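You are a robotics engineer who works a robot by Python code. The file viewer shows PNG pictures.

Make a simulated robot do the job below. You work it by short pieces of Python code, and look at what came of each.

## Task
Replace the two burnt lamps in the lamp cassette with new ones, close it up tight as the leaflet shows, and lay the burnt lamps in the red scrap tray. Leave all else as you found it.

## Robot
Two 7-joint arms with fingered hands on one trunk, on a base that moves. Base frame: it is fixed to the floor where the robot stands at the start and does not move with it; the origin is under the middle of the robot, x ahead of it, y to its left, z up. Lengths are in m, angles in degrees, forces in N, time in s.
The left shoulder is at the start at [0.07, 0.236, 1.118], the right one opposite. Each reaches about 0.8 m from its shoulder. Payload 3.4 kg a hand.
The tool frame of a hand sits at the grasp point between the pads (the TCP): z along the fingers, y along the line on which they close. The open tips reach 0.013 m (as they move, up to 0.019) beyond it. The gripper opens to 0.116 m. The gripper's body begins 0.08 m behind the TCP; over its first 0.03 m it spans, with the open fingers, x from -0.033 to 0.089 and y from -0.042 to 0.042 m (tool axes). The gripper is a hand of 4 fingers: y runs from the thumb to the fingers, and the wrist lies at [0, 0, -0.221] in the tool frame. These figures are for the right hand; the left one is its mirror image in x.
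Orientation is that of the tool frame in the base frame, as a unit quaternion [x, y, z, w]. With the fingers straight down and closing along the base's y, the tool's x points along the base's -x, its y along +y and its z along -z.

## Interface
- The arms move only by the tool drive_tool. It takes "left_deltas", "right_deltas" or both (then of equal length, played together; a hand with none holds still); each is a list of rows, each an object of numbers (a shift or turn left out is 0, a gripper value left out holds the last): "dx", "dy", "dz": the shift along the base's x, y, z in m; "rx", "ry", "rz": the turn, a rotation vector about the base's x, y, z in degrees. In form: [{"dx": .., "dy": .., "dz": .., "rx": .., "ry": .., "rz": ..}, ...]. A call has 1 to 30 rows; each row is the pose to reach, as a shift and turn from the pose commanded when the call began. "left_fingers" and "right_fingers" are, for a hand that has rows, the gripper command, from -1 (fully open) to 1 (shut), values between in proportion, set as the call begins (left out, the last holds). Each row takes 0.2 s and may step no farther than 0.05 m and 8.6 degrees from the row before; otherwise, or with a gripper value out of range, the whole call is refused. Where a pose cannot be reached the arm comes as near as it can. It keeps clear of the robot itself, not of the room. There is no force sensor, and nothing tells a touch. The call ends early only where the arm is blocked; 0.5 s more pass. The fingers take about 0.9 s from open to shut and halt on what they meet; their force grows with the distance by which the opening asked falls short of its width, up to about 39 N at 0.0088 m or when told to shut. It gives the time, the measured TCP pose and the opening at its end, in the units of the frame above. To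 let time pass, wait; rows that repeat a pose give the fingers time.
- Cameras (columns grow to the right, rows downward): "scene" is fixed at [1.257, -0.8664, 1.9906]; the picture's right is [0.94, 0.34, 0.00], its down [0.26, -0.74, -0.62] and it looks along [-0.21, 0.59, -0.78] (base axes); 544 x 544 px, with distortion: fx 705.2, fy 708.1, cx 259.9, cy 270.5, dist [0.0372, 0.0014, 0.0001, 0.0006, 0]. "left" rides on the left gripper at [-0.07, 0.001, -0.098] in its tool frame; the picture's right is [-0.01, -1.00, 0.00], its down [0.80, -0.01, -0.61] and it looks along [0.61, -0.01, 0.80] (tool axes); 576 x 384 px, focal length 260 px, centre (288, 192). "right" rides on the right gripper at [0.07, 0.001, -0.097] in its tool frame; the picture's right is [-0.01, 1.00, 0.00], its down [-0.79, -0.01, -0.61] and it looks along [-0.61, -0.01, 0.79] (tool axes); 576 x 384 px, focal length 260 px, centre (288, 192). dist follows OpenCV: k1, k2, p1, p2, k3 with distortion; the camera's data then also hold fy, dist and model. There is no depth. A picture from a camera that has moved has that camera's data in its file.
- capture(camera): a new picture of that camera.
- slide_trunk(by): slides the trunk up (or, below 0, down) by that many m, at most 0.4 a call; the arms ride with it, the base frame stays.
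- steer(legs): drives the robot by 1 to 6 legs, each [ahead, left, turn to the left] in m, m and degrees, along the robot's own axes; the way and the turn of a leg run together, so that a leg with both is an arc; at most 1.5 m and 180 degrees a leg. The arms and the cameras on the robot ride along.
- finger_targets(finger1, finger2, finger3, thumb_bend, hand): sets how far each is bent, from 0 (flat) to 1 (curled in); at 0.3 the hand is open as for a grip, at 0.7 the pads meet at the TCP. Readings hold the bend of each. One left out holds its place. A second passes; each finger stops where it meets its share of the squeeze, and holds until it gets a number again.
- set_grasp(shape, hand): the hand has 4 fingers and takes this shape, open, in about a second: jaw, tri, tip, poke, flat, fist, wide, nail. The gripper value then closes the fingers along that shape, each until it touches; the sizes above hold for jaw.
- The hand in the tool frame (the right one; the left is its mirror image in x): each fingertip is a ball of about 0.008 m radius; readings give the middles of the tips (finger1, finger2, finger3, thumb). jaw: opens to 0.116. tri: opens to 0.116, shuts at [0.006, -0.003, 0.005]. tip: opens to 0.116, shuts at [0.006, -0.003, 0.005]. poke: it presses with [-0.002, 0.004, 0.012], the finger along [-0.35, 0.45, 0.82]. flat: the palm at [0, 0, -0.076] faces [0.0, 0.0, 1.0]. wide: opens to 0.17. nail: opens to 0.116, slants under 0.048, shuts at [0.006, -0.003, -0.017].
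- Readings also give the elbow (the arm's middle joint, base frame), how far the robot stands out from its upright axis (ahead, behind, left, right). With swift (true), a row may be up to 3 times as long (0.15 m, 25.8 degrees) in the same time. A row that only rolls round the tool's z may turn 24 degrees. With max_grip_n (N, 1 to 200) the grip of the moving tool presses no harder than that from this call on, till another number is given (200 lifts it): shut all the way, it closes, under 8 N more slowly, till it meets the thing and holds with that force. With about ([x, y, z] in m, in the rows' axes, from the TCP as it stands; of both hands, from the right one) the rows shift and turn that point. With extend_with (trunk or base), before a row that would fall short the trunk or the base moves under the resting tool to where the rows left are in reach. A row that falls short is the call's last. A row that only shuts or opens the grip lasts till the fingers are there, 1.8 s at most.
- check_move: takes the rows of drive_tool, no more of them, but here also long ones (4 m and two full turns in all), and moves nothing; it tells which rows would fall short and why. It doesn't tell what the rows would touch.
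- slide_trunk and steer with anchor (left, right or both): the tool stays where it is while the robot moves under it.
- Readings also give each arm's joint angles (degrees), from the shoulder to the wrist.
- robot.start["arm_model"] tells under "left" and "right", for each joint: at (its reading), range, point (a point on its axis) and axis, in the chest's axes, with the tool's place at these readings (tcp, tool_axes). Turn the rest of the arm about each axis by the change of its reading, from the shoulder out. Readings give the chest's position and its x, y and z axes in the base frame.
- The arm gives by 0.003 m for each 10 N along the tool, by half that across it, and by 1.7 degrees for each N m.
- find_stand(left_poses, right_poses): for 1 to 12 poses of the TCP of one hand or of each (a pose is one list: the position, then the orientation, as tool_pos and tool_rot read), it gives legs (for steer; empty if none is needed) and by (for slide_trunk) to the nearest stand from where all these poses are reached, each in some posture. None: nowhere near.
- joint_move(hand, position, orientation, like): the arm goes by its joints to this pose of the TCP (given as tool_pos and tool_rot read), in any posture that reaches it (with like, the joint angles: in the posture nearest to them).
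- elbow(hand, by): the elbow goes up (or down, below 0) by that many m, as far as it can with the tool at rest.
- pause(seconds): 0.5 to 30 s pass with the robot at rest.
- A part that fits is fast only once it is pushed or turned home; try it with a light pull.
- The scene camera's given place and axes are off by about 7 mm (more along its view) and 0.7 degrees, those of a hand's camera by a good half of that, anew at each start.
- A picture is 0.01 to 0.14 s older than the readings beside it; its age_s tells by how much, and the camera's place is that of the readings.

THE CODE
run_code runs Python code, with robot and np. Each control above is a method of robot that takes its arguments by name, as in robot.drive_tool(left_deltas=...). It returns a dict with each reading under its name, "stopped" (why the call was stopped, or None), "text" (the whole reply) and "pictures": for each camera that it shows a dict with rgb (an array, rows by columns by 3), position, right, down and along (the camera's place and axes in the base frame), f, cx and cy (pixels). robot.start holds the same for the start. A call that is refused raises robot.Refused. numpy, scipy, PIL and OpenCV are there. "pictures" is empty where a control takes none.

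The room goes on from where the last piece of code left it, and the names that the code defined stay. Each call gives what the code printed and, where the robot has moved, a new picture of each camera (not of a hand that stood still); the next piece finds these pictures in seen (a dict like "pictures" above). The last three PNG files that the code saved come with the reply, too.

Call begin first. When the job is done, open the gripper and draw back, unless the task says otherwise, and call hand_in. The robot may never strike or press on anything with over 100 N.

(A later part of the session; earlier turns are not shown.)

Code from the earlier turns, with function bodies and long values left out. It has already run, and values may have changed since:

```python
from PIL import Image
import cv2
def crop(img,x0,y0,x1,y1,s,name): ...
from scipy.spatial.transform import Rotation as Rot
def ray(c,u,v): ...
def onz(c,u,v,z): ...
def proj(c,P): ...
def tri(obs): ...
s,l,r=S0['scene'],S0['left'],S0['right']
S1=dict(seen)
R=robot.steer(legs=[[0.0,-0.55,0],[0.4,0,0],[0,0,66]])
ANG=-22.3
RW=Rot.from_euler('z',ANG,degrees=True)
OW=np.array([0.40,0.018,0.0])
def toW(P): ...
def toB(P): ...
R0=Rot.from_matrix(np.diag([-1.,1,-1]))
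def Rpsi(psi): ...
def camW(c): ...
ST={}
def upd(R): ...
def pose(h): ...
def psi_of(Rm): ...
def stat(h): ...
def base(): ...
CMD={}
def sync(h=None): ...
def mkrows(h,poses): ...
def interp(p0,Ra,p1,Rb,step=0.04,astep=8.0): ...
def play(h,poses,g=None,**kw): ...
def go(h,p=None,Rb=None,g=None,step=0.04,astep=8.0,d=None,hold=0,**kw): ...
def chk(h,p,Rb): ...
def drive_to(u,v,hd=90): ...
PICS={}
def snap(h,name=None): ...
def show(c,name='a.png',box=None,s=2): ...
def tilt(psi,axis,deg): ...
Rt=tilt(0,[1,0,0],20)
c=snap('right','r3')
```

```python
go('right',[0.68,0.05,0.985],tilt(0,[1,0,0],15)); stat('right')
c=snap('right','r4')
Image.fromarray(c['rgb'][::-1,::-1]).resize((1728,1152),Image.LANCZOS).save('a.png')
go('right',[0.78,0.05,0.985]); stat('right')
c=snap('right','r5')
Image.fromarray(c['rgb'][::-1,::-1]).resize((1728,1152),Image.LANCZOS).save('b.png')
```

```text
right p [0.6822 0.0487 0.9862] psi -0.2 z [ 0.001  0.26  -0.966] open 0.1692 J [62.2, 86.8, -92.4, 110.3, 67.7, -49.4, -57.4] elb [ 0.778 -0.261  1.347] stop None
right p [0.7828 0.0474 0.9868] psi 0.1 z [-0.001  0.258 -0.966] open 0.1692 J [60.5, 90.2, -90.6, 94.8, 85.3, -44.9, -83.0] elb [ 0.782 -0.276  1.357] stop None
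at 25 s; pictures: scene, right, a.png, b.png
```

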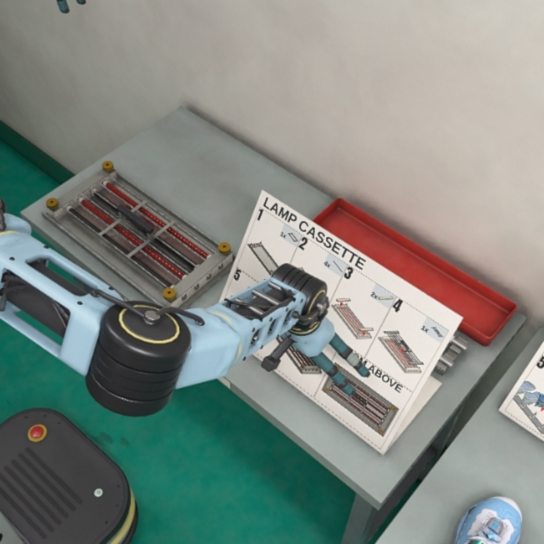

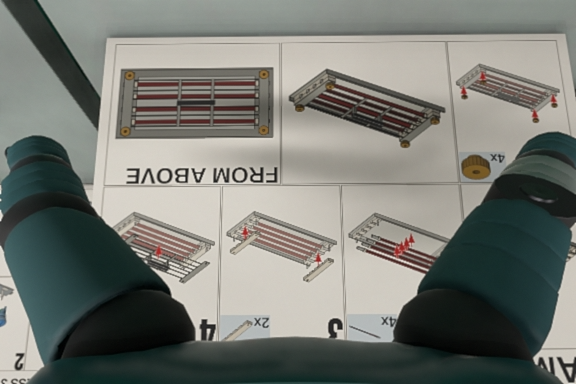

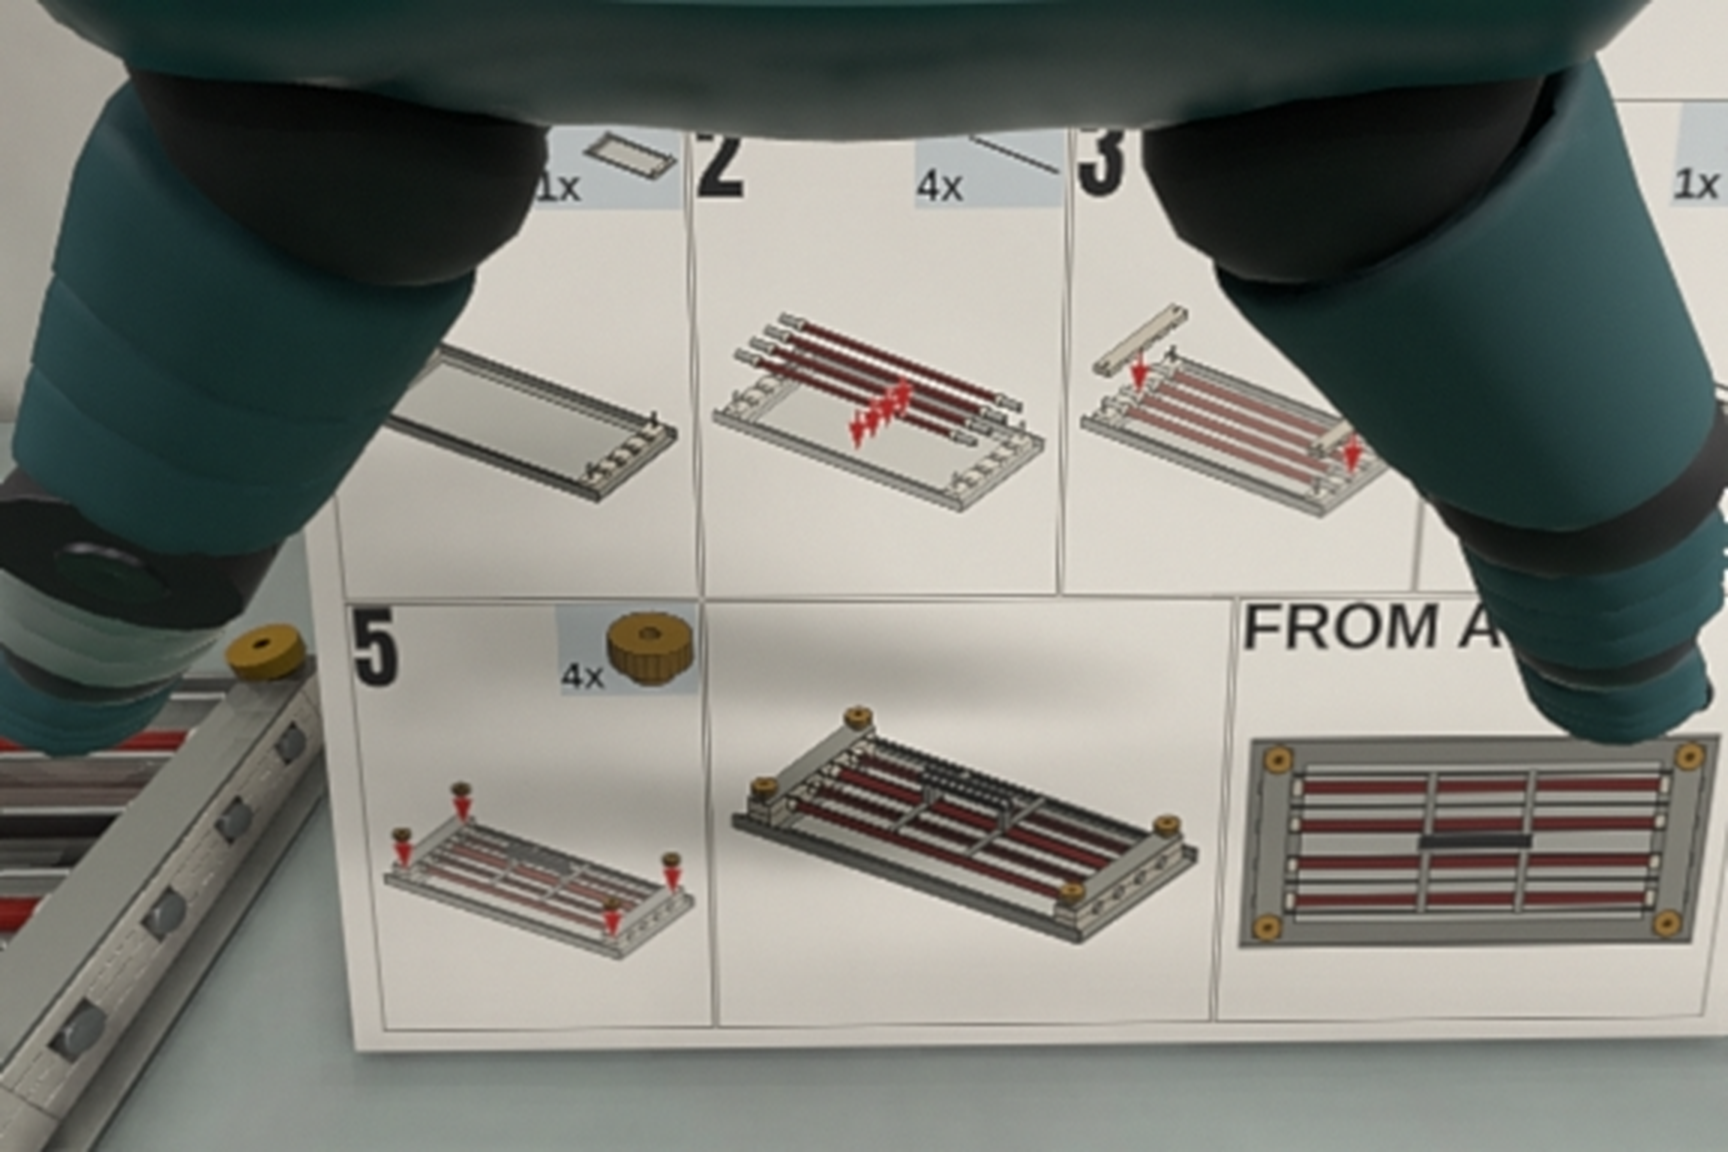

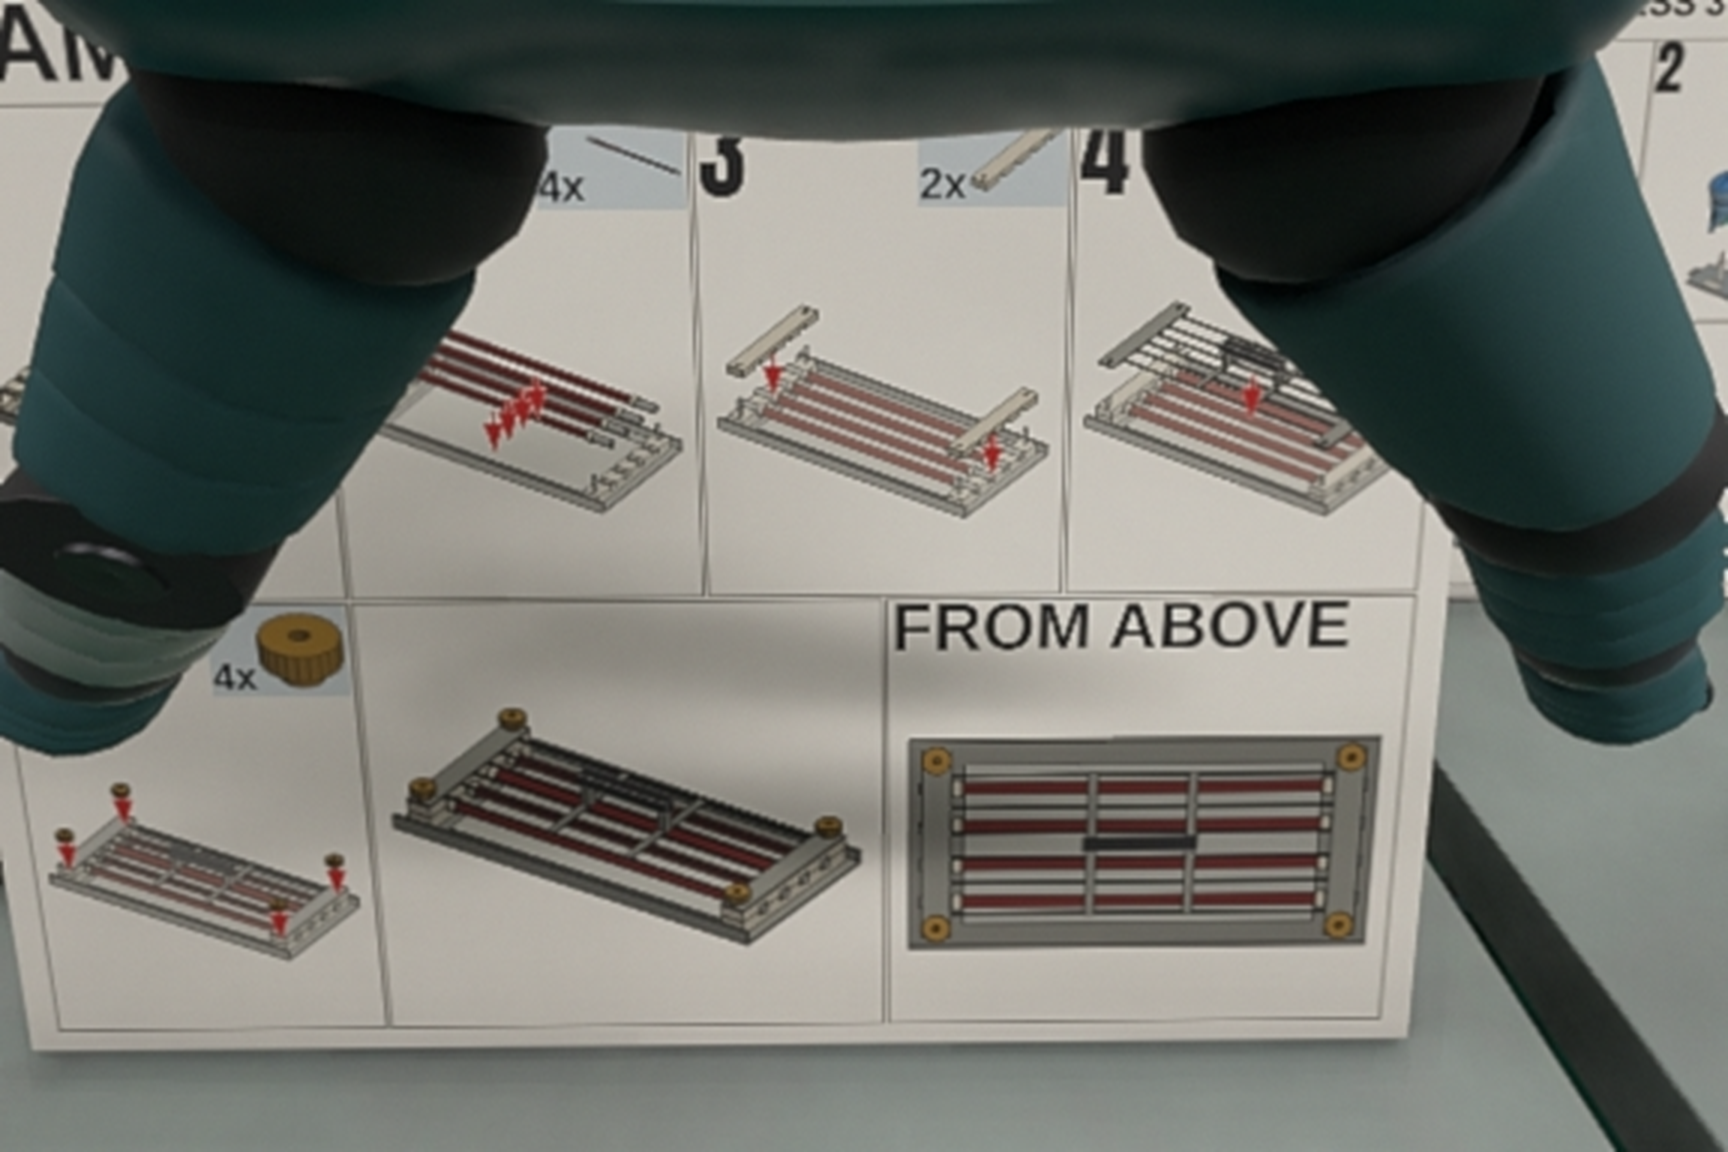

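```python
go('right',[0.70,-0.02,1.05]);go('right',[0.45,0.02,1.08],0)
upd(robot.slide_trunk(by=-0.08)); sync()
drive_to(0.26,-0.31)
stat('left');stat('right')
go('right',[0.255,0.05,0.98],0); stat('right'); c=snap('right','r6'); show(c,'a.png',s=3)
go('right',[0.40,0.03,0.92],0); stat('right'); c=snap('right','r7'); show(c,'b.png',s=3)
```

```text
base [ 0.271  -0.3724  0.    ] 90.5 chest [ 0.272  -0.369   1.2835] [-0.791, 0.149]
None
base [ 0.2594 -0.3126  0.    ] 90.2 chest [ 0.2601 -0.3095  1.2856] [-0.791, 0.149]
left p [0.0566 0.2184 1.2168] psi 0.1 z [-0.001 -0.002 -1.   ] open 0.116 J [93.8, 34.2, -66.9, 77.4, -92.6, 115.3, -46.8] elb [-0.112 -0.003  1.31 ] stop None
right p [0.441  0.0796 1.001 ] psi 0.1 z [ 0.001  0.004 -1.   ] open 0.1692 J [70.3, 56.3, -80.4, 123.1, 76.8, -90.1, -23.9] elb [ 0.706 -0.073  1.226] stop None
right p [0.2566 0.0486 0.9806] psi 0.1 z [ 0.001  0.004 -1.   ] open 0.1692 J [69.2, 19.5, -85.4, 109.3, 70.2, -94.2, -1.6] elb [0.559 0.009 1.193] stop None
right p [0.4017 0.0296 0.9232] psi 0.1 z [ 0.  0. -1.] open 0.1692 J [61.8, 50.5, -89.3, 125.7, 62.8, -83.6, -13.3] elb [ 0.687 -0.067  1.188] stop None
at 37 s; pictures: scene, right, left, a.png, b.png
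```

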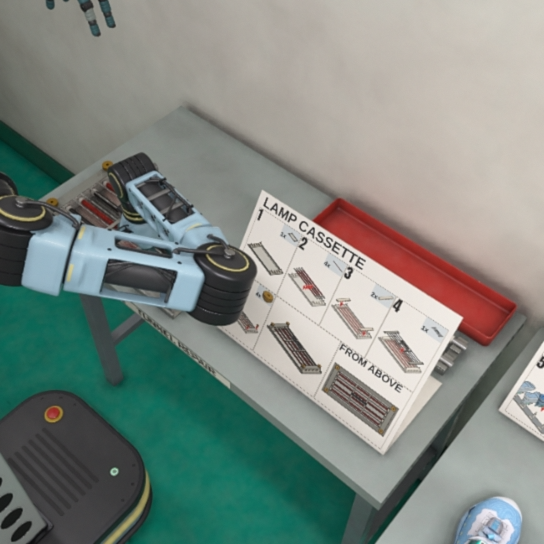

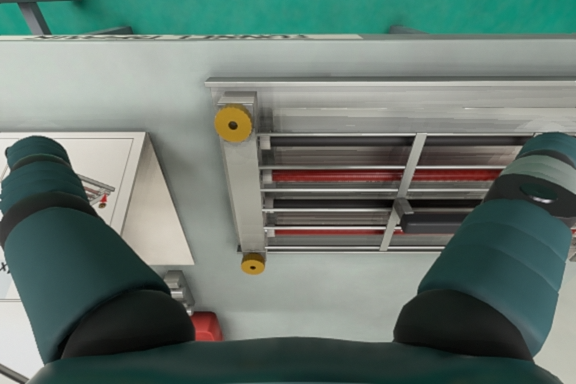

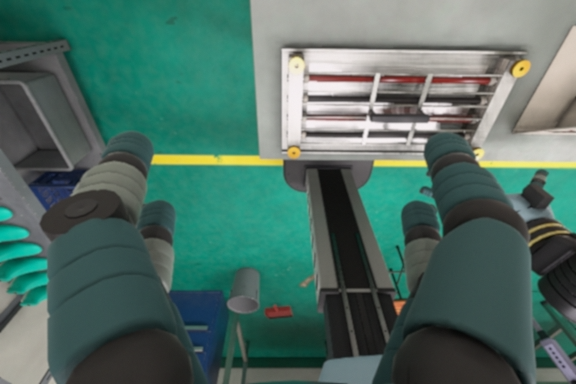

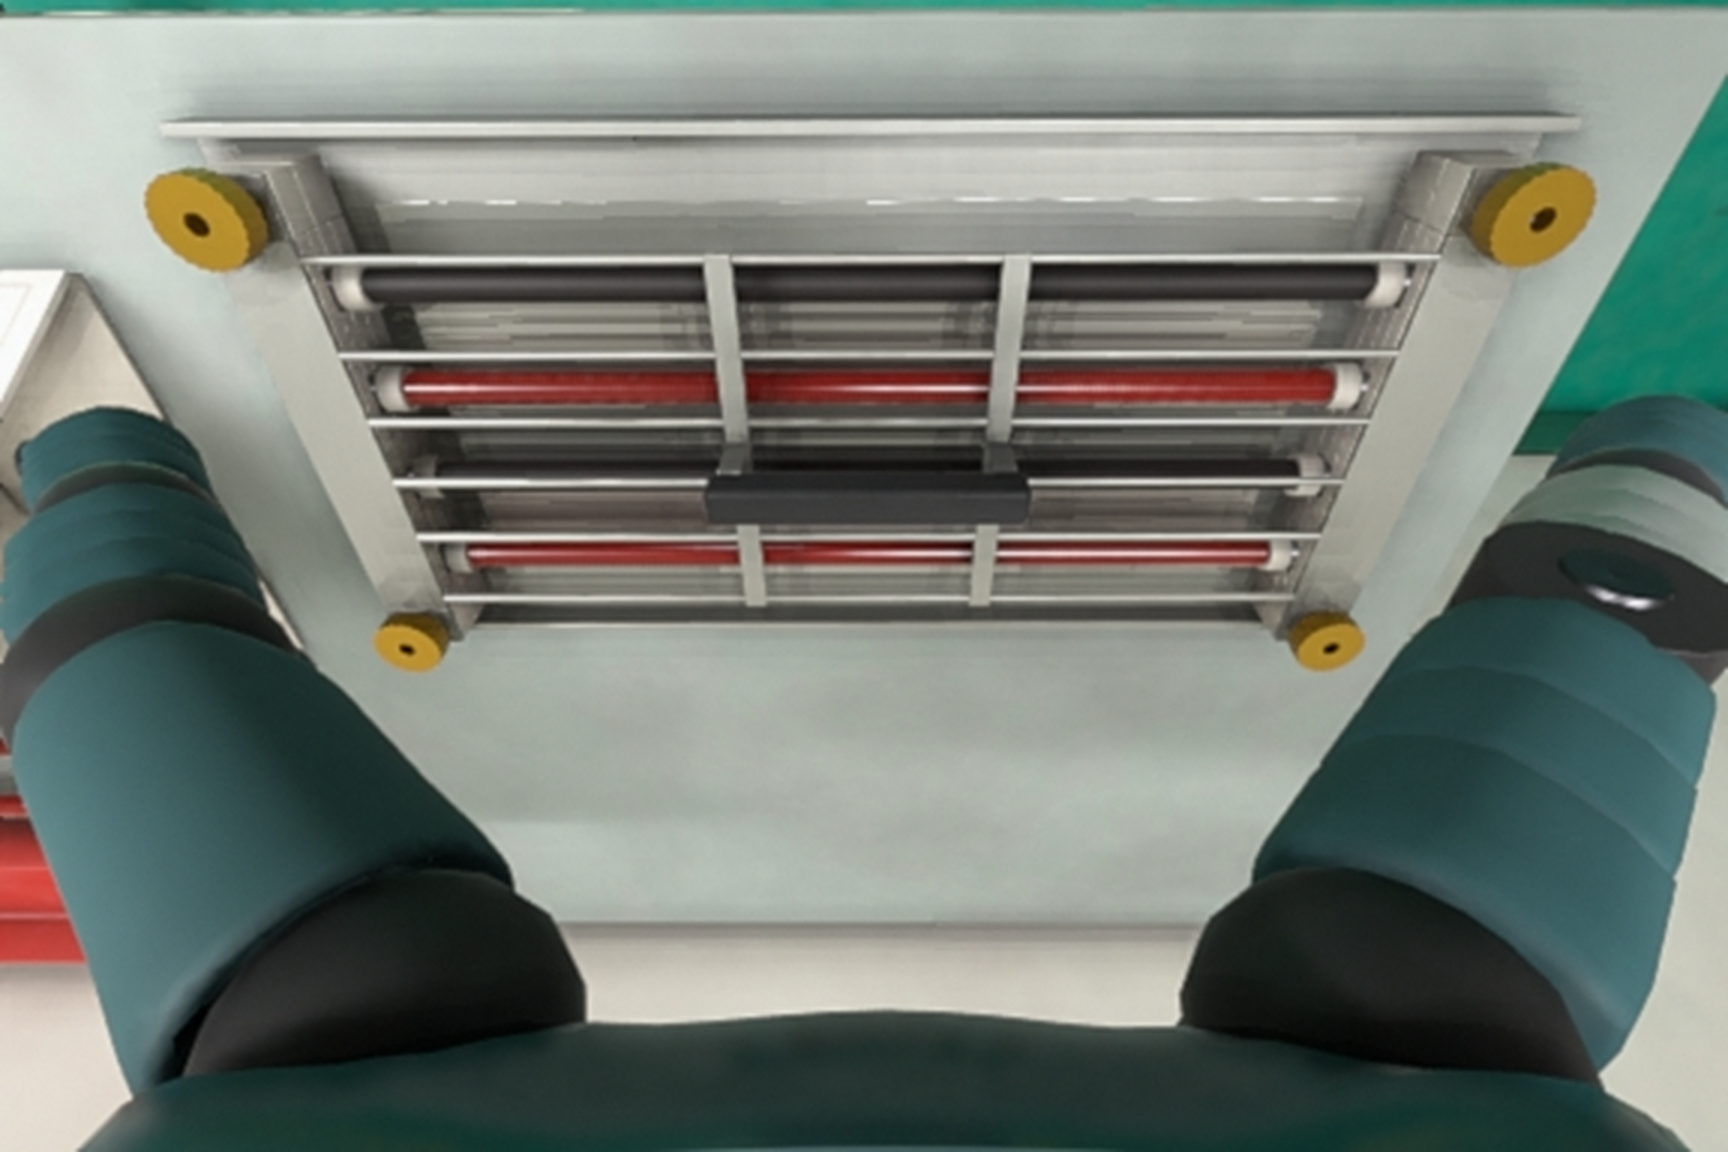

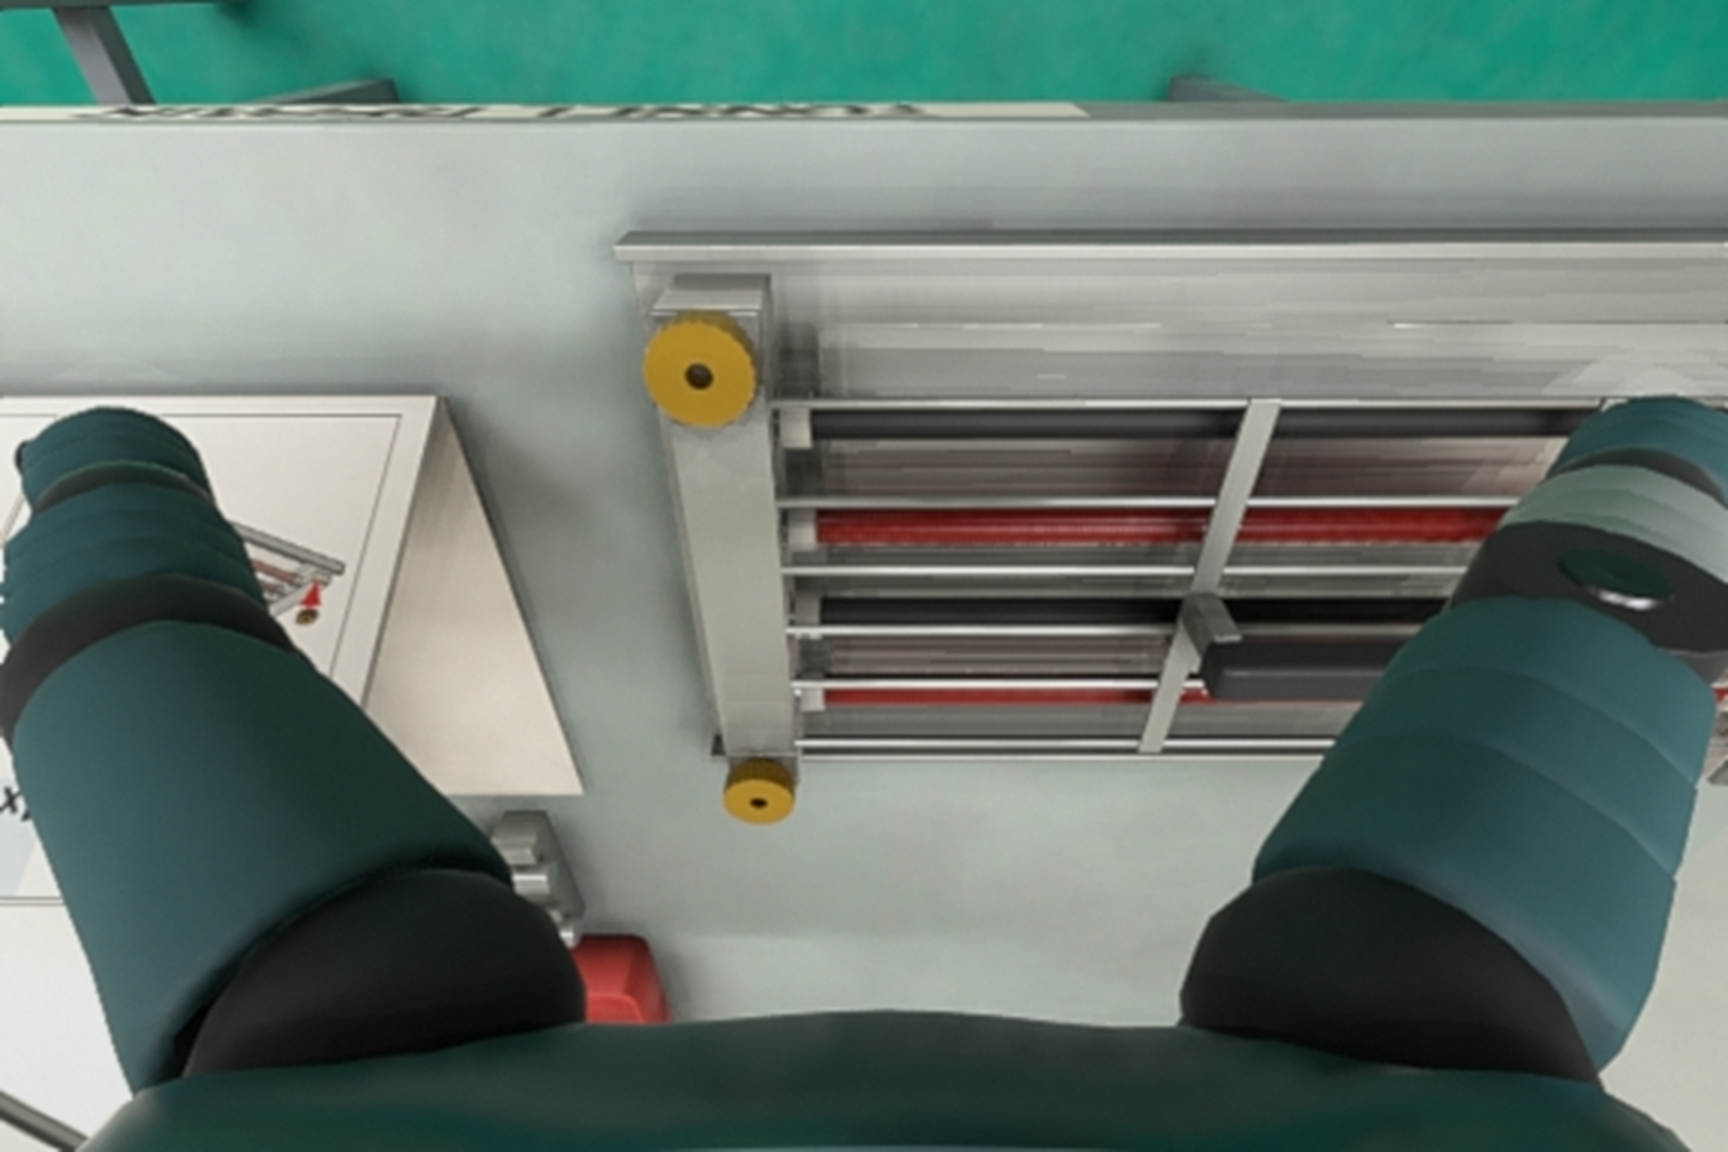

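```python
go('left',[-0.12,0.05,1.10]); stat('left')
NUT0=np.array([[0.069,0.036,0.846],[0.069,0.196,0.846],[0.438,0.034,0.846],[0.438,0.194,0.846]])
CAL={'right':[PICS['r6'],PICS['r7']],'left':[]}
views=[([0.36,0.08,0.95],Rpsi(0)),([0.30,0.10,0.96],Rpsi(-45)),([0.33,0.11,0.94],Rpsi(-90)),([0.38,0.11,0.96],Rpsi(-90)),([0.36,0.16,0.95],Rpsi(-140)),([0.36,0.18,0.96],Rpsi(-175)),
       ([0.36,0.12,0.97],Rpsi(-90)),([0.27,0.08,0.97],Rpsi(0)),([0.20,0.08,0.96],Rpsi(45)),([0.17,0.11,0.95],Rpsi(90)),([0.22,0.11,0.97],tilt(90,[0,1,0],20)),([0.26,0.08,0.97],tilt(0,[1,0,0],20)),([0.26,0.02,0.97],tilt(0,[1,0,0],-15)),([0.40,0.06,0.96],tilt(0,[0,1,0],20))]
for p,Rb in views:
    R=go('right',p,Rb,hold=1); stat('right')
    if R['stopped']: break
    CAL['right'].append(snap('right'))
def sheet(cs,name,cols=4,s=0.75):
    H,Wd=cs[0].shape[:2]; rows=(len(cs)+cols-1)//cols
    im=Image.new('RGB',(Wd*cols,H*rows))
    for i,c in enumerate(cs): im.paste(Image.fromarray(c),((i%cols)*Wd,(i//cols)*H))
    im.resize((int(im.width*s),int(im.height*s)),Image.LANCZOS).save(name)
sheet([c['rgb'] for c in CAL['right']],'a.png')
```

```text
left p [-0.1207  0.0479  1.1049] psi 0.1 z [-0.001 -0.002 -1.   ] open 0.116 J [90.9, 92.1, -82.6, 123.4, -85.4, 97.0, -58.5] elb [-0.248 -0.228  1.286] stop None
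right p [0.3596 0.0801 0.9519] psi 0.1 z [ 0.003  0.001 -1.   ] open 0.1692 J [67.7, 39.3, -86.4, 114.1, 69.8, -87.4, -15.2] elb [ 0.644 -0.028  1.199] stop None
right p [0.2985 0.0986 0.9629] psi -45.2 z [ 0.001 -0.002 -1.   ] open 0.1692 J [65.8, 25.9, -81.8, 103.7, 68.2, -92.5, 31.3] elb [ 0.588 -0.003  1.183] stop None
right p [0.3317 0.1092 0.942 ] psi -90.2 z [ 0.004  0.003 -1.   ] open 0.1692 J [60.2, 30.5, -78.0, 103.7, 64.2, -92.2, 70.6] elb [ 0.607 -0.02   1.164] stop None
right p [0.3796 0.1092 0.9596] psi -90.0 z [ 0.004  0.003 -1.   ] open 0.1692 J [60.2, 40.1, -75.1, 109.9, 67.0, -92.8, 66.6] elb [ 0.65  -0.039  1.181] stop None
right p [0.3607 0.1582 0.9517] psi -140.0 z [ 0.004 -0.007 -1.   ] open 0.1692 J [58.8, 29.9, -70.5, 94.6, 63.6, -94.7, 109.3] elb [ 0.607 -0.022  1.16 ] stop None
right p [0.3602 0.1808 0.9597] psi -174.8 z [-0.001 -0.006 -1.   ] open 0.1692 J [58.0, 27.0, -65.9, 89.7, 61.7, -97.2, 140.0] elb [ 0.595 -0.017  1.156] stop None
right p [0.36   0.1181 0.9718] psi -89.8 z [ 0.002  0.002 -1.   ] open 0.1692 J [61.7, 35.6, -74.2, 106.8, 67.5, -94.9, 67.3] elb [ 0.634 -0.024  1.178] stop None
right p [0.2716 0.079  0.9707] psi -0.1 z [ 0.002 -0.001 -1.   ] open 0.1692 J [69.4, 21.7, -85.6, 104.3, 70.7, -91.4, -7.9] elb [0.57  0.008 1.193] stop None
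right p [0.1997 0.0782 0.9618] psi 45.1 z [ 0.002  0.002 -1.   ] open 0.1692 J [72.1, 7.3, -89.6, 91.6, 72.0, -88.5, -50.4] elb [0.503 0.022 1.202] stop None
right p [0.1708 0.1082 0.95  ] psi 89.8 z [ 0.    -0.002 -1.   ] open 0.1692 J [75.1, -0.4, -93.1, 77.5, 76.0, -83.8, -100.4] elb [0.463 0.021 1.208] stop None
right p [0.2204 0.1083 0.9683] psi 90.0 z [-0.341  0.007 -0.94 ] open 0.1692 J [69.8, 25.1, -86.4, 100.8, 75.9, -68.9, -105.2] elb [0.586 0.008 1.195] stop None
right p [0.259  0.0794 0.9696] psi -0.2 z [ 0.005  0.339 -0.941] open 0.1692 J [60.3, 20.5, -84.8, 116.3, 42.5, -97.8, 0.7] elb [ 0.566 -0.009  1.155] stop None
right p [0.2576 0.0211 0.9711] psi 0.1 z [-0.001 -0.262 -0.965] open 0.1692 J [59.7, 17.9, -76.9, 102.5, 77.4, -100.8, -8.2] elb [ 0.551 -0.003  1.153] stop None
right p [0.4015 0.0614 0.9631] psi 0.1 z [-0.341  0.004 -0.94 ] open 0.1692 J [46.3, 62.2, -64.7, 125.0, 76.7, -72.0, -33.1] elb [ 0.724 -0.123  1.188] stop None
at 66 s; pictures: scene, right, left, a.png
```

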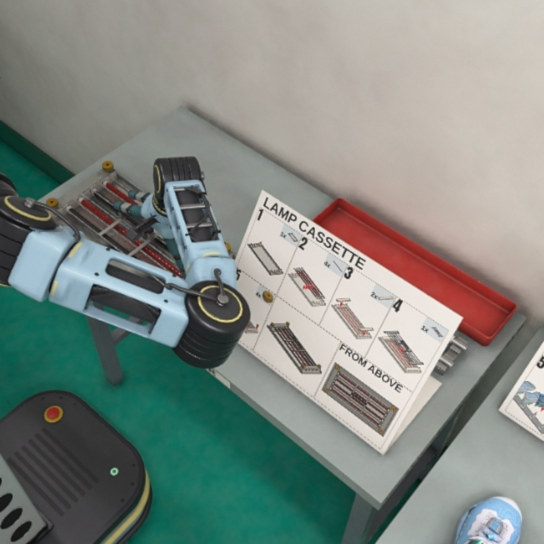

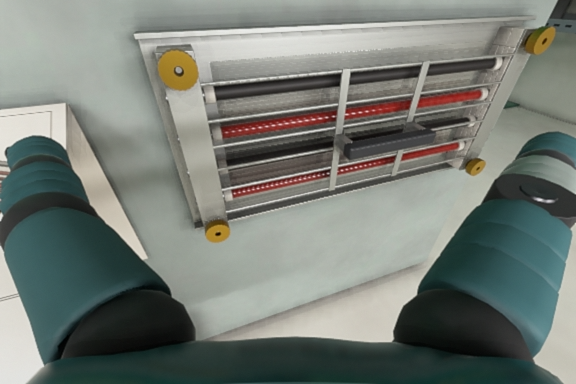

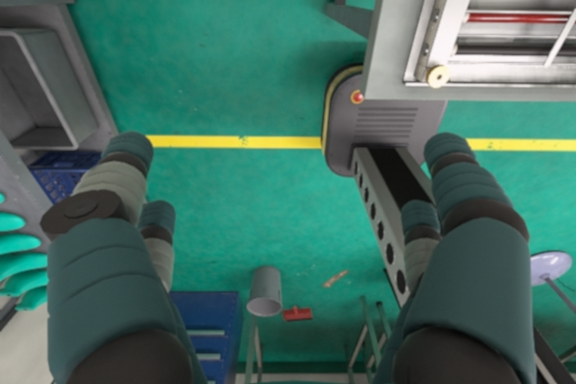

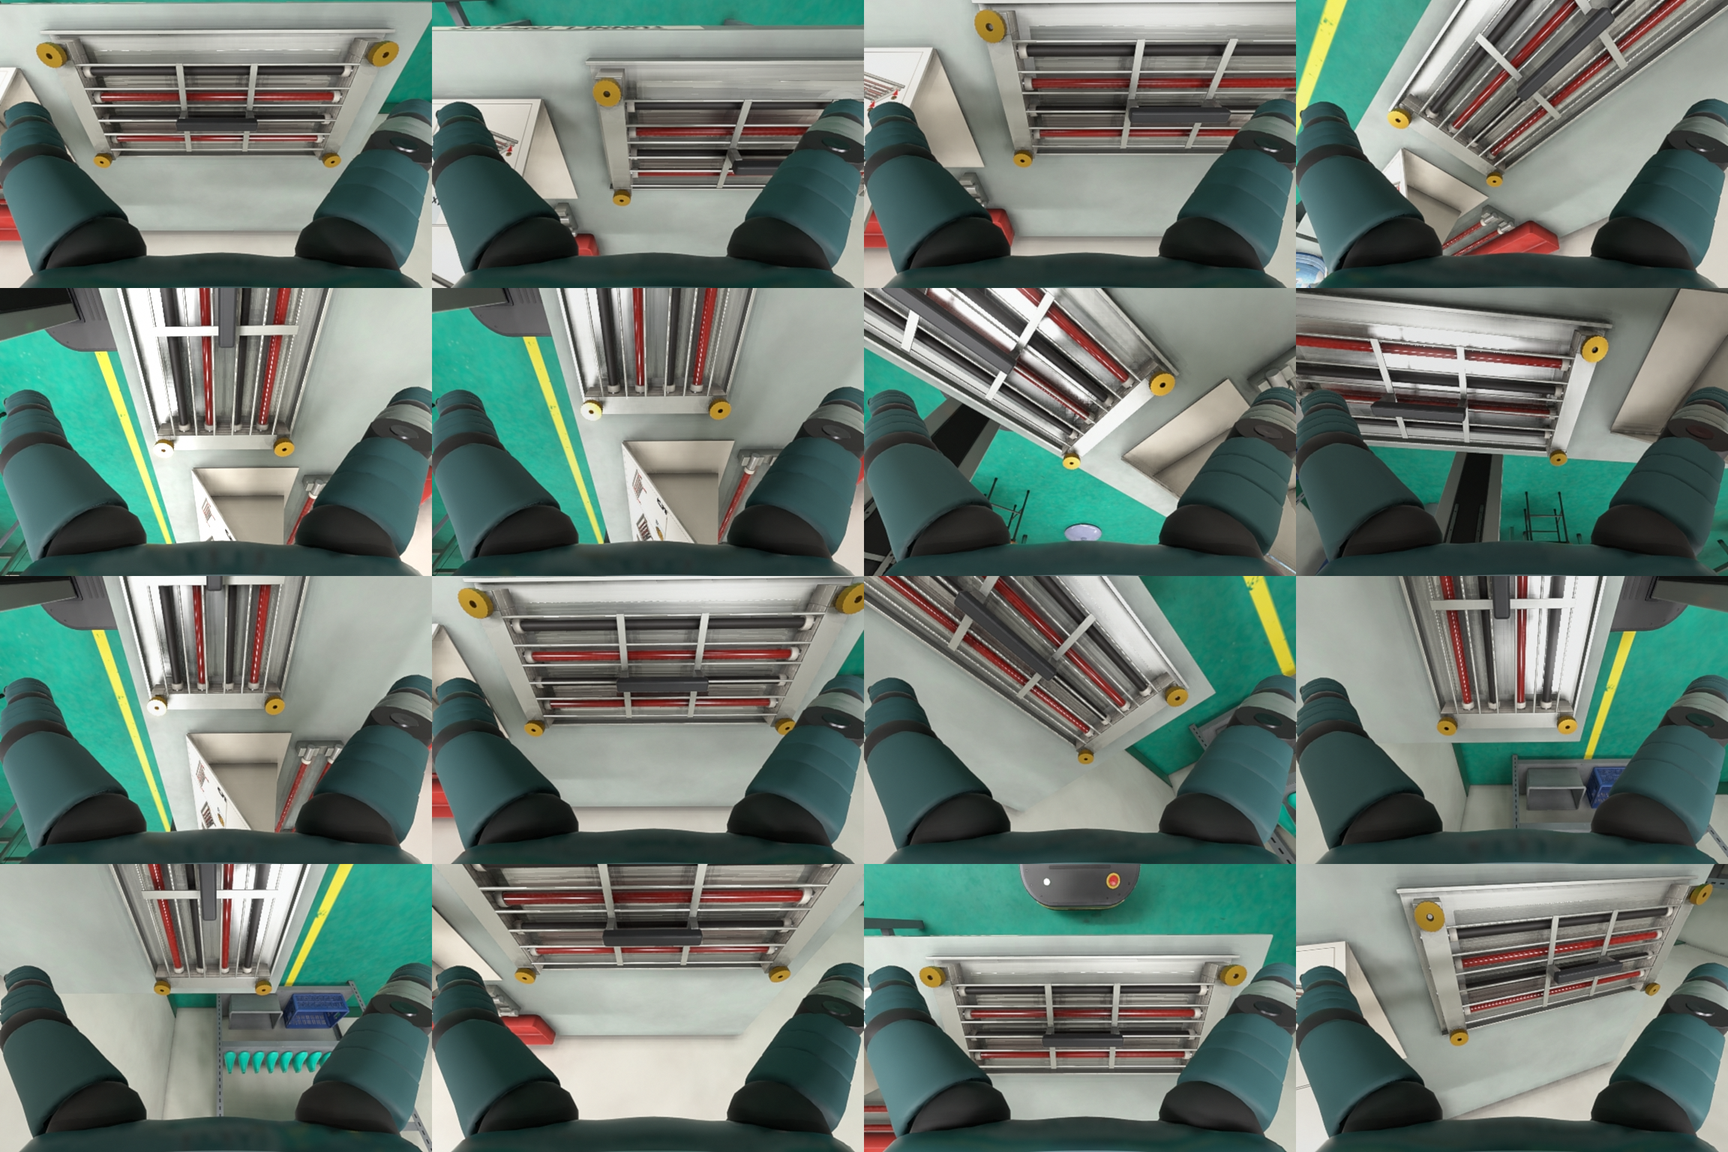

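```python
from scipy import ndimage as ndi
from scipy.optimize import least_squares
def find_hole(c,P,sr=0.010):
    uv=proj(c,P)[0]; dist=(P-c['position'])@c['along']
    if dist<0.02 or not(8<uv[0]<568 and 8<uv[1]<376): return None
    k=c['f']/dist; S=4; w=int(k*0.03)+2
    x0,y0=int(uv[0])-w,int(uv[1])-w
    im=np.array(Image.fromarray(c['rgb']).crop((x0,y0,x0+2*w,y0+2*w)).resize((2*w*S,2*w*S),Image.BICUBIC)).astype(float)
    r_,g_,b_=im[...,0],im[...,1],im[...,2]
    m=((r_-b_)>45)&((g_-b_)>35)&(r_>90)&(g_>0.6*r_)&(r_>g_)
    lab,n=ndi.label(m)
    if n==0: return None
    i=np.argmax(ndi.sum(m,lab,range(1,n+1)))+1; m=lab==i
    if m.sum()<(k*0.008*S)**2*3: return None
    fill=ndi.binary_fill_holes(m); top=np.median(r_[m])
    hole=fill&((~m)|(r_<0.72*top))
    hole&=ndi.binary_erosion(fill,iterations=max(1,int(k*S*0.004)))
    hole=ndi.binary_fill_holes(hole)
    lab,n=ndi.label(hole)
    if n==0: return None
    i=np.argmax(ndi.sum(hole,lab,range(1,n+1)))+1; ys,xs=np.nonzero(lab==i)
    return np.array([x0+(xs.mean()+0.5)/S-0.5,y0+(ys.mean()+0.5)/S-0.5]),im.astype(np.uint8),(xs.mean(),ys.mean())
def detect_all(cs,N):
    obs=[];tiles=[]
    for i,c in enumerate(cs):
        for j,P in enumerate(N):
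            f=find_hole(c,P)
            if f is None: continue
            obs.append((i,j,f[0])); im=f[1].copy(); cv2.drawMarker(im,(int(round(f[2][0])),int(round(f[2][1]))),(255,0,255),cv2.MARKER_CROSS,9,1)
            im=cv2.resize(im,(160,160)); cv2.putText(im,'%d:%d,%d'%(len(obs)-1,i,j),(2,14),0,0.5,(0,0,255),1); tiles.append(im)
    return obs,tiles
obsR,tiles=detect_all(CAL['right'],NUT0); sheet(tiles,'a.png',10,1)
# given mount, per view
for c in CAL['right'][:6]:
    Rc=np.stack([c['right'],c['down'],c['along']],1)
    print(c['tR'].inv().apply(c['position']-c['tp']),(c['tR'].inv()*Rot.from_matrix(Rc)).as_rotvec(degrees=True))
```

```text
[ 0.069   0.0017 -0.0977] [-29.101  -29.4755  86.9449]
[ 0.0698  0.0002 -0.0965] [-29.1567 -29.4921  86.8684]
[ 0.0695 -0.001  -0.0972] [-29.1443 -29.3994  86.8922]
[ 0.0689 -0.0008 -0.0953] [-29.1909 -29.4715  86.938 ]
[ 0.0695  0.0008 -0.0958] [-29.1149 -29.537   86.9458]
[ 0.0683  0.0006 -0.0965] [-29.0609 -29.3619  86.9069]
at 66 s; pictures: a.png
```

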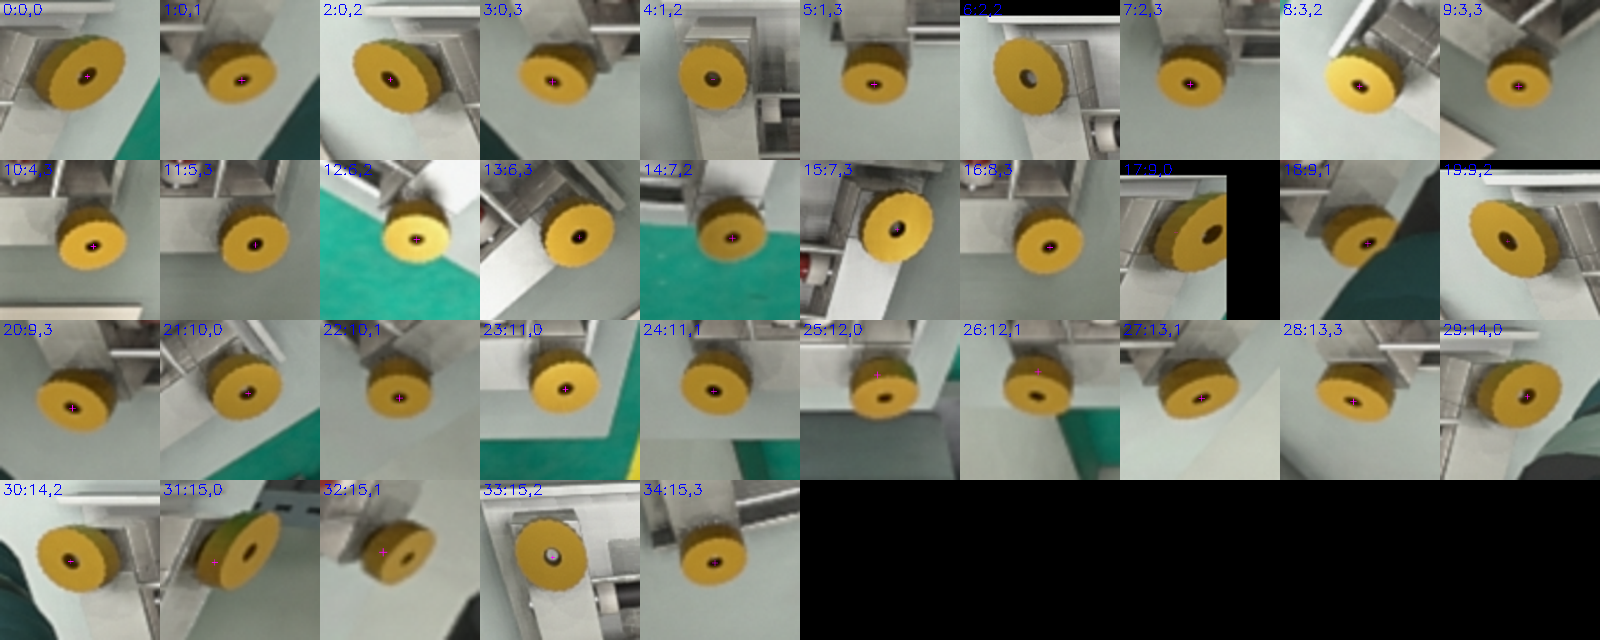

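```python
good=[o for k,o in enumerate(obsR) if k not in (25,26,31,32,17)]
def corr(c,x):
    Rc=np.stack([c['right'],c['down'],c['along']],1); Rc=Rot.from_matrix(Rc)
    R2=(Rc*Rot.from_rotvec(x[3:6])).as_matrix(); d=dict(c)
    d['position']=c['position']+Rc.apply(x[:3]); d['right'],d['down'],d['along']=R2[:,0],R2[:,1],R2[:,2]
    if len(x)>6: d['f']=c['f']*(1+x[6])
    return d
def fit(cs,obs,N0,nf=6,fixN=False):
    def res(x):
        N=N0 if fixN else x[nf:].reshape(-1,3); cc={i:corr(cs[i],x[:nf]) for i in set(o[0] for o in obs)}
        return np.concatenate([proj(cc[i],N[j])[0]-uv for i,j,uv in obs])
    s_=least_squares(res,np.r_[np.zeros(nf),[] if fixN else N0.ravel()],loss='soft_l1',f_scale=0.4,x_scale=1e-3)
    J=s_.jac; sd=np.sqrt(np.diag(np.linalg.pinv(J.T@J)))*np.std(s_.fun)
    print('rms',np.std(s_.fun),'mount',s_.x[:nf],'sd',sd[:nf]); print(s_.x[nf:].reshape(-1,3))
    return s_
f1=fit(CAL['right'],good,NUT0); print(f1.fun.reshape(-1,2).round(2).T)
f2=fit(CAL['right'],good,NUT0,7)
mt=np.array([c['tR'].inv().apply(c['position']-c['tp']) for c in CAL['right']]); print(mt.mean(0),mt.std(0))
```

```text
rms 0.6420818217470965 mount [ 0.0012  0.0017  0.0028 -0.0061 -0.0073  0.0006] sd [0.0011 0.0014 0.0011 0.0047 0.0039 0.0028]
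[[0.0723 0.0376 0.8484]
 [0.0728 0.1974 0.8488]
 [0.4409 0.0362 0.8485]
 [0.442  0.1959 0.8487]]
[[-0.18  0.12 -0.17  0.13 -0.22 -0.02  1.19  0.95  0.06  0.44 -0.72 -1.47 -0.46 -0.41  1.1   1.38  0.29 -0.67  0.29 -0.07 -1.52 -1.1   0.11  0.08  0.25 -0.29
   0.21 -0.05 -0.18  0.45]
 [-0.78  0.17  0.35 -0.14  0.46  0.12 -0.63 -0.55 -0.07  0.18  0.53  0.42  0.13 -0.15 -0.09 -0.4  -1.02 -0.46 -1.39 -1.56 -0.11 -0.01  0.99  0.43 -0.01  0.38
   0.23 -0.19  1.08  0.87]]
rms 0.6411936288139729 mount [ 0.0012  0.0015  0.0022 -0.0068 -0.0074  0.0007  0.0024] sd [0.0012 0.0018 0.0039 0.0063 0.004  0.003  0.015 ]
[[0.0723 0.0376 0.8484]
 [0.073  0.1973 0.8489]
 [0.4409 0.0362 0.8485]
 [0.442  0.1959 0.8486]]
[ 0.0693  0.0001 -0.0968] [0.0011 0.0008 0.0008]
at 66 s; pictures: none, as the robot has not moved
```

```python
def camR(c): return Rot.from_matrix(np.stack([c['right'],c['down'],c['along']],1))
MT={'right':(mt.mean(0),Rot.concatenate([c['tR'].inv()*camR(c) for c in CAL['right']]).mean())}
def withpose(c,p,Rm):
    t,Rc=MT[c['hand']]; d=dict(c); d['position']=p+Rm.apply(t); M=(Rm*Rc).as_matrix(); d['right'],d['down'],d['along']=M.T; return d
def blend(c,w):
    a_=withpose(c,c['tp'],c['tR']); d=dict(c); d['position']=w*a_['position']+(1-w)*c['position']
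    M=Rot.concatenate([camR(a_),camR(c)]).mean([w+1e-9,1-w+1e-9]).as_matrix(); d['right'],d['down'],d['along']=M.T; return d
for w in (0,0.3,0.5,0.7,1): print(w); fit([blend(c,w) for c in CAL['right']],good,NUT0)
cm=[([0.255,0.05,0.98],Rpsi(0)),([0.40,0.03,0.92],Rpsi(0))]+views
print('cmd'); fit([withpose(c,np.array(p),Rb) for c,(p,Rb) in zip(CAL['right'],cm)],good,NUT0)
print(np.array([np.r_[c['tp']-p,(c['tR']*Rb.inv()).as_rotvec(degrees=True)/1000]*1000 for c,(p,Rb) in zip(CAL['right'],cm)]).round(2))
```

```text
0
rms 0.642081822126037 mount [ 0.0012  0.0017  0.0028 -0.0061 -0.0073  0.0006] sd [0.0011 0.0014 0.0011 0.0047 0.0039 0.0028]
[[0.0723 0.0376 0.8484]
 [0.0728 0.1974 0.8488]
 [0.4409 0.0362 0.8485]
 [0.442  0.1959 0.8487]]
0.3
rms 0.516605742733163 mount [ 0.001   0.0022  0.0021 -0.0071 -0.0065  0.0016] sd [0.0008 0.0011 0.0008 0.004  0.0028 0.0023]
[[0.073  0.038  0.8503]
 [0.0735 0.1969 0.8506]
 [0.4408 0.0364 0.8497]
 [0.4423 0.1962 0.8496]]
0.5
rms 0.5091114787248161 mount [ 0.0007  0.0024  0.0017 -0.0077 -0.0052  0.0018] sd [0.0007 0.0011 0.0008 0.004  0.0025 0.0022]
[[0.0731 0.038  0.8512]
 [0.0738 0.1966 0.8516]
 [0.4408 0.0367 0.8502]
 [0.4423 0.1965 0.85  ]]
0.7
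rms 0.5657341319741258 mount [ 0.0001  0.0028  0.0013 -0.0073 -0.0029  0.0019] sd [0.0008 0.0014 0.001  0.0049 0.0028 0.0025]
[[0.0729 0.0379 0.8516]
 [0.0736 0.1965 0.8521]
 [0.4409 0.037  0.8505]
 [0.4423 0.1968 0.8505]]
1
rms 0.7464021602029163 mount [-0.001   0.0038  0.0004 -0.006   0.0012  0.0024] sd [0.0011 0.0022 0.0015 0.0072 0.0038 0.0035]
[[0.0722 0.0378 0.8521]
 [0.0731 0.1966 0.8528]
 [0.4412 0.0372 0.851 ]
 [0.4422 0.1971 0.8512]]
cmd
rms 1.2160666419884045 mount [-0.0015  0.004  -0.0013 -0.0095 -0.0008  0.0068] sd [0.0037 0.0039 0.0026 0.0129 0.0125 0.0088]
[[0.0708 0.04   0.8516]
 [0.0723 0.1995 0.8543]
 [0.4407 0.0363 0.8506]
 [0.4429 0.1971 0.8503]]
[[ 1.55 -1.42  0.6   0.25 -0.03  0.13]
 [ 1.73 -0.45  3.2   0.    0.    0.13]
 [-0.42  0.14  1.9   0.03 -0.16  0.13]
 [-1.51 -1.36  2.9  -0.1  -0.06 -0.21]
 [ 1.66 -0.78  2.    0.16 -0.2  -0.19]
 [-0.35 -0.77 -0.4   0.16 -0.2   0.04]
 [ 0.65 -1.82  1.7  -0.42 -0.25  0.03]
 [ 0.23  0.81 -0.3  -0.35  0.08  0.21]
 [-0.   -1.86  1.8   0.13 -0.09  0.15]
 [ 1.65 -1.02  0.7  -0.06 -0.1  -0.13]
 [-0.34 -1.79  1.8   0.09 -0.13  0.14]
 [ 0.81 -1.79  0.   -0.11 -0.02 -0.19]
 [ 0.38 -1.67 -1.7   0.42 -0.07 -0.03]
 [-0.97 -0.57 -0.4  -0.2  -0.22 -0.17]
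 [-2.35  1.15  1.1  -0.17  0.09  0.09]
 [ 1.55  1.36  3.1   0.22 -0.04 -0.  ]]
at 66 s; pictures: none, as the robot has not moved
```

```python
fR=fit([blend(c,0.45) for c in CAL['right']],good,NUT0)
XC={'right':fR.x[:6]}; NUT=fR.x[6:].reshape(-1,3)
def cc(c): return corr(blend(c,0.45),XC[c['hand']]) if c['hand'] in XC else c
def look(h,name=None):
    c=cc(snap(h)); 
    if name: PICS[name]=c
    return c
def tpose(c):
    # best tool pose from a corrected picture
    t,Rc=MT[c['hand']]; x=XC[c['hand']]
    Rcam=camR(c)*Rot.from_rotvec(x[3:6]).inv(); pos=c['position']-Rcam.apply(x[:3])
    Rm=Rcam*Rc.inv(); return pos-Rm.apply(t),Rm
def grid(c,name,box,s=6,pts=None,lines=None,step=10):
    x0,y0,x1,y1=[int(v) for v in box]
    im=np.array(Image.fromarray(c['rgb']).crop((x0,y0,x1,y1)).resize(((x1-x0)*s,(y1-y0)*s),Image.BICUBIC))
    f=lambda u,v:(int(round(((u-x0+0.5)*s-0.5)*16)),int(round(((v-y0+0.5)*s-0.5)*16)))
    for x in range((x0//step+1)*step,x1,step):
        X=f(x,0)[0]//16; cv2.line(im,(X,0),(X,7),(0,0,255),1); cv2.putText(im,str(x),(X-12,19),0,0.38,(0,0,255),1)
    for y in range((y0//step+1)*step,y1,step):
        Y=f(0,y)[1]//16; cv2.line(im,(0,Y),(7,Y),(0,0,255),1); cv2.putText(im,str(y),(9,Y+4),0,0.38,(0,0,255),1)
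    if pts is not None:
        for u,v in proj(c,np.array(pts)): cv2.circle(im,f(u,v),32,(255,0,255),-1,cv2.LINE_AA,4)
    for L in (lines or []):
        L=np.array(L)
        if ((L-c['position'])@c['along']).min()<0.01: continue
        q=proj(c,L)
        for a_,b_ in zip(q[:-1],q[1:]): cv2.line(im,f(*a_),f(*b_),(255,0,255),1,cv2.LINE_AA,4)
    if name: Image.fromarray(im).save(name)
    return im
def around(c,P,name,w=0.04,size=900,**kw):
    uv=proj(c,P)[0]; k=c['f']/((np.array(P)-c['position'])@c['along']); hw=int(k*w)
    return grid(c,name,(int(uv[0])-hw,int(uv[1])-hw,int(uv[0])+hw,int(uv[1])+hw),s=max(1,size//(2*hw)),**kw)
def circ(P,r,n=40): 
    t=np.linspace(0,2*np.pi,n); return np.array(P)+r*np.stack([np.cos(t),np.sin(t),0*t],1)
go('right',[0.42,0.02,0.95],0)
Rt=tilt(0,[1,0,0],30)
chk('right',[0.425,-0.035,0.835],Rt)
go('right',[0.425,-0.035,0.90],Rt); stat('right')
go('right',[0.425,-0.035,0.84],Rt); stat('right')
c=look('right','side1'); print(c['position']); grid(c,'a.png',(170,110,400,270),7)
```

```text
rms 0.5040113159753068 mount [ 0.0008  0.0023  0.0018 -0.0076 -0.0056  0.0018] sd [0.0008 0.0011 0.0008 0.004  0.0025 0.0022]
[[0.0731 0.038  0.851 ]
 [0.0737 0.1966 0.8514]
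 [0.4408 0.0366 0.8501]
 [0.4423 0.1964 0.8499]]
every row is in reach
right fingertips at the last pose, as now bent (base frame): [[0.683, -0.162, 0.838], [0.695, -0.132, 0.857], [0.871, -0.204, 0.857], [0.858, -0.233, 0.838]]
right p [ 0.4253 -0.008   0.9247] psi -0.1 z [ 0.002  0.273 -0.962] open 0.1692 J [42.2, 61.3, -83.1, 143.9, 32.3, -85.7, -6.5] elb [ 0.722 -0.133  1.172] stop None
right p [ 0.4245 -0.0087  0.8629] psi -0.1 z [ 0.005  0.274 -0.962] open 0.1692 J [36.7, 58.1, -87.4, 134.7, 23.5, -78.5, -6.3] elb [ 0.713 -0.136  1.15 ] stop None
[ 0.4223 -0.0994  0.9385]
at 69 s; pictures: scene, right, a.png
```

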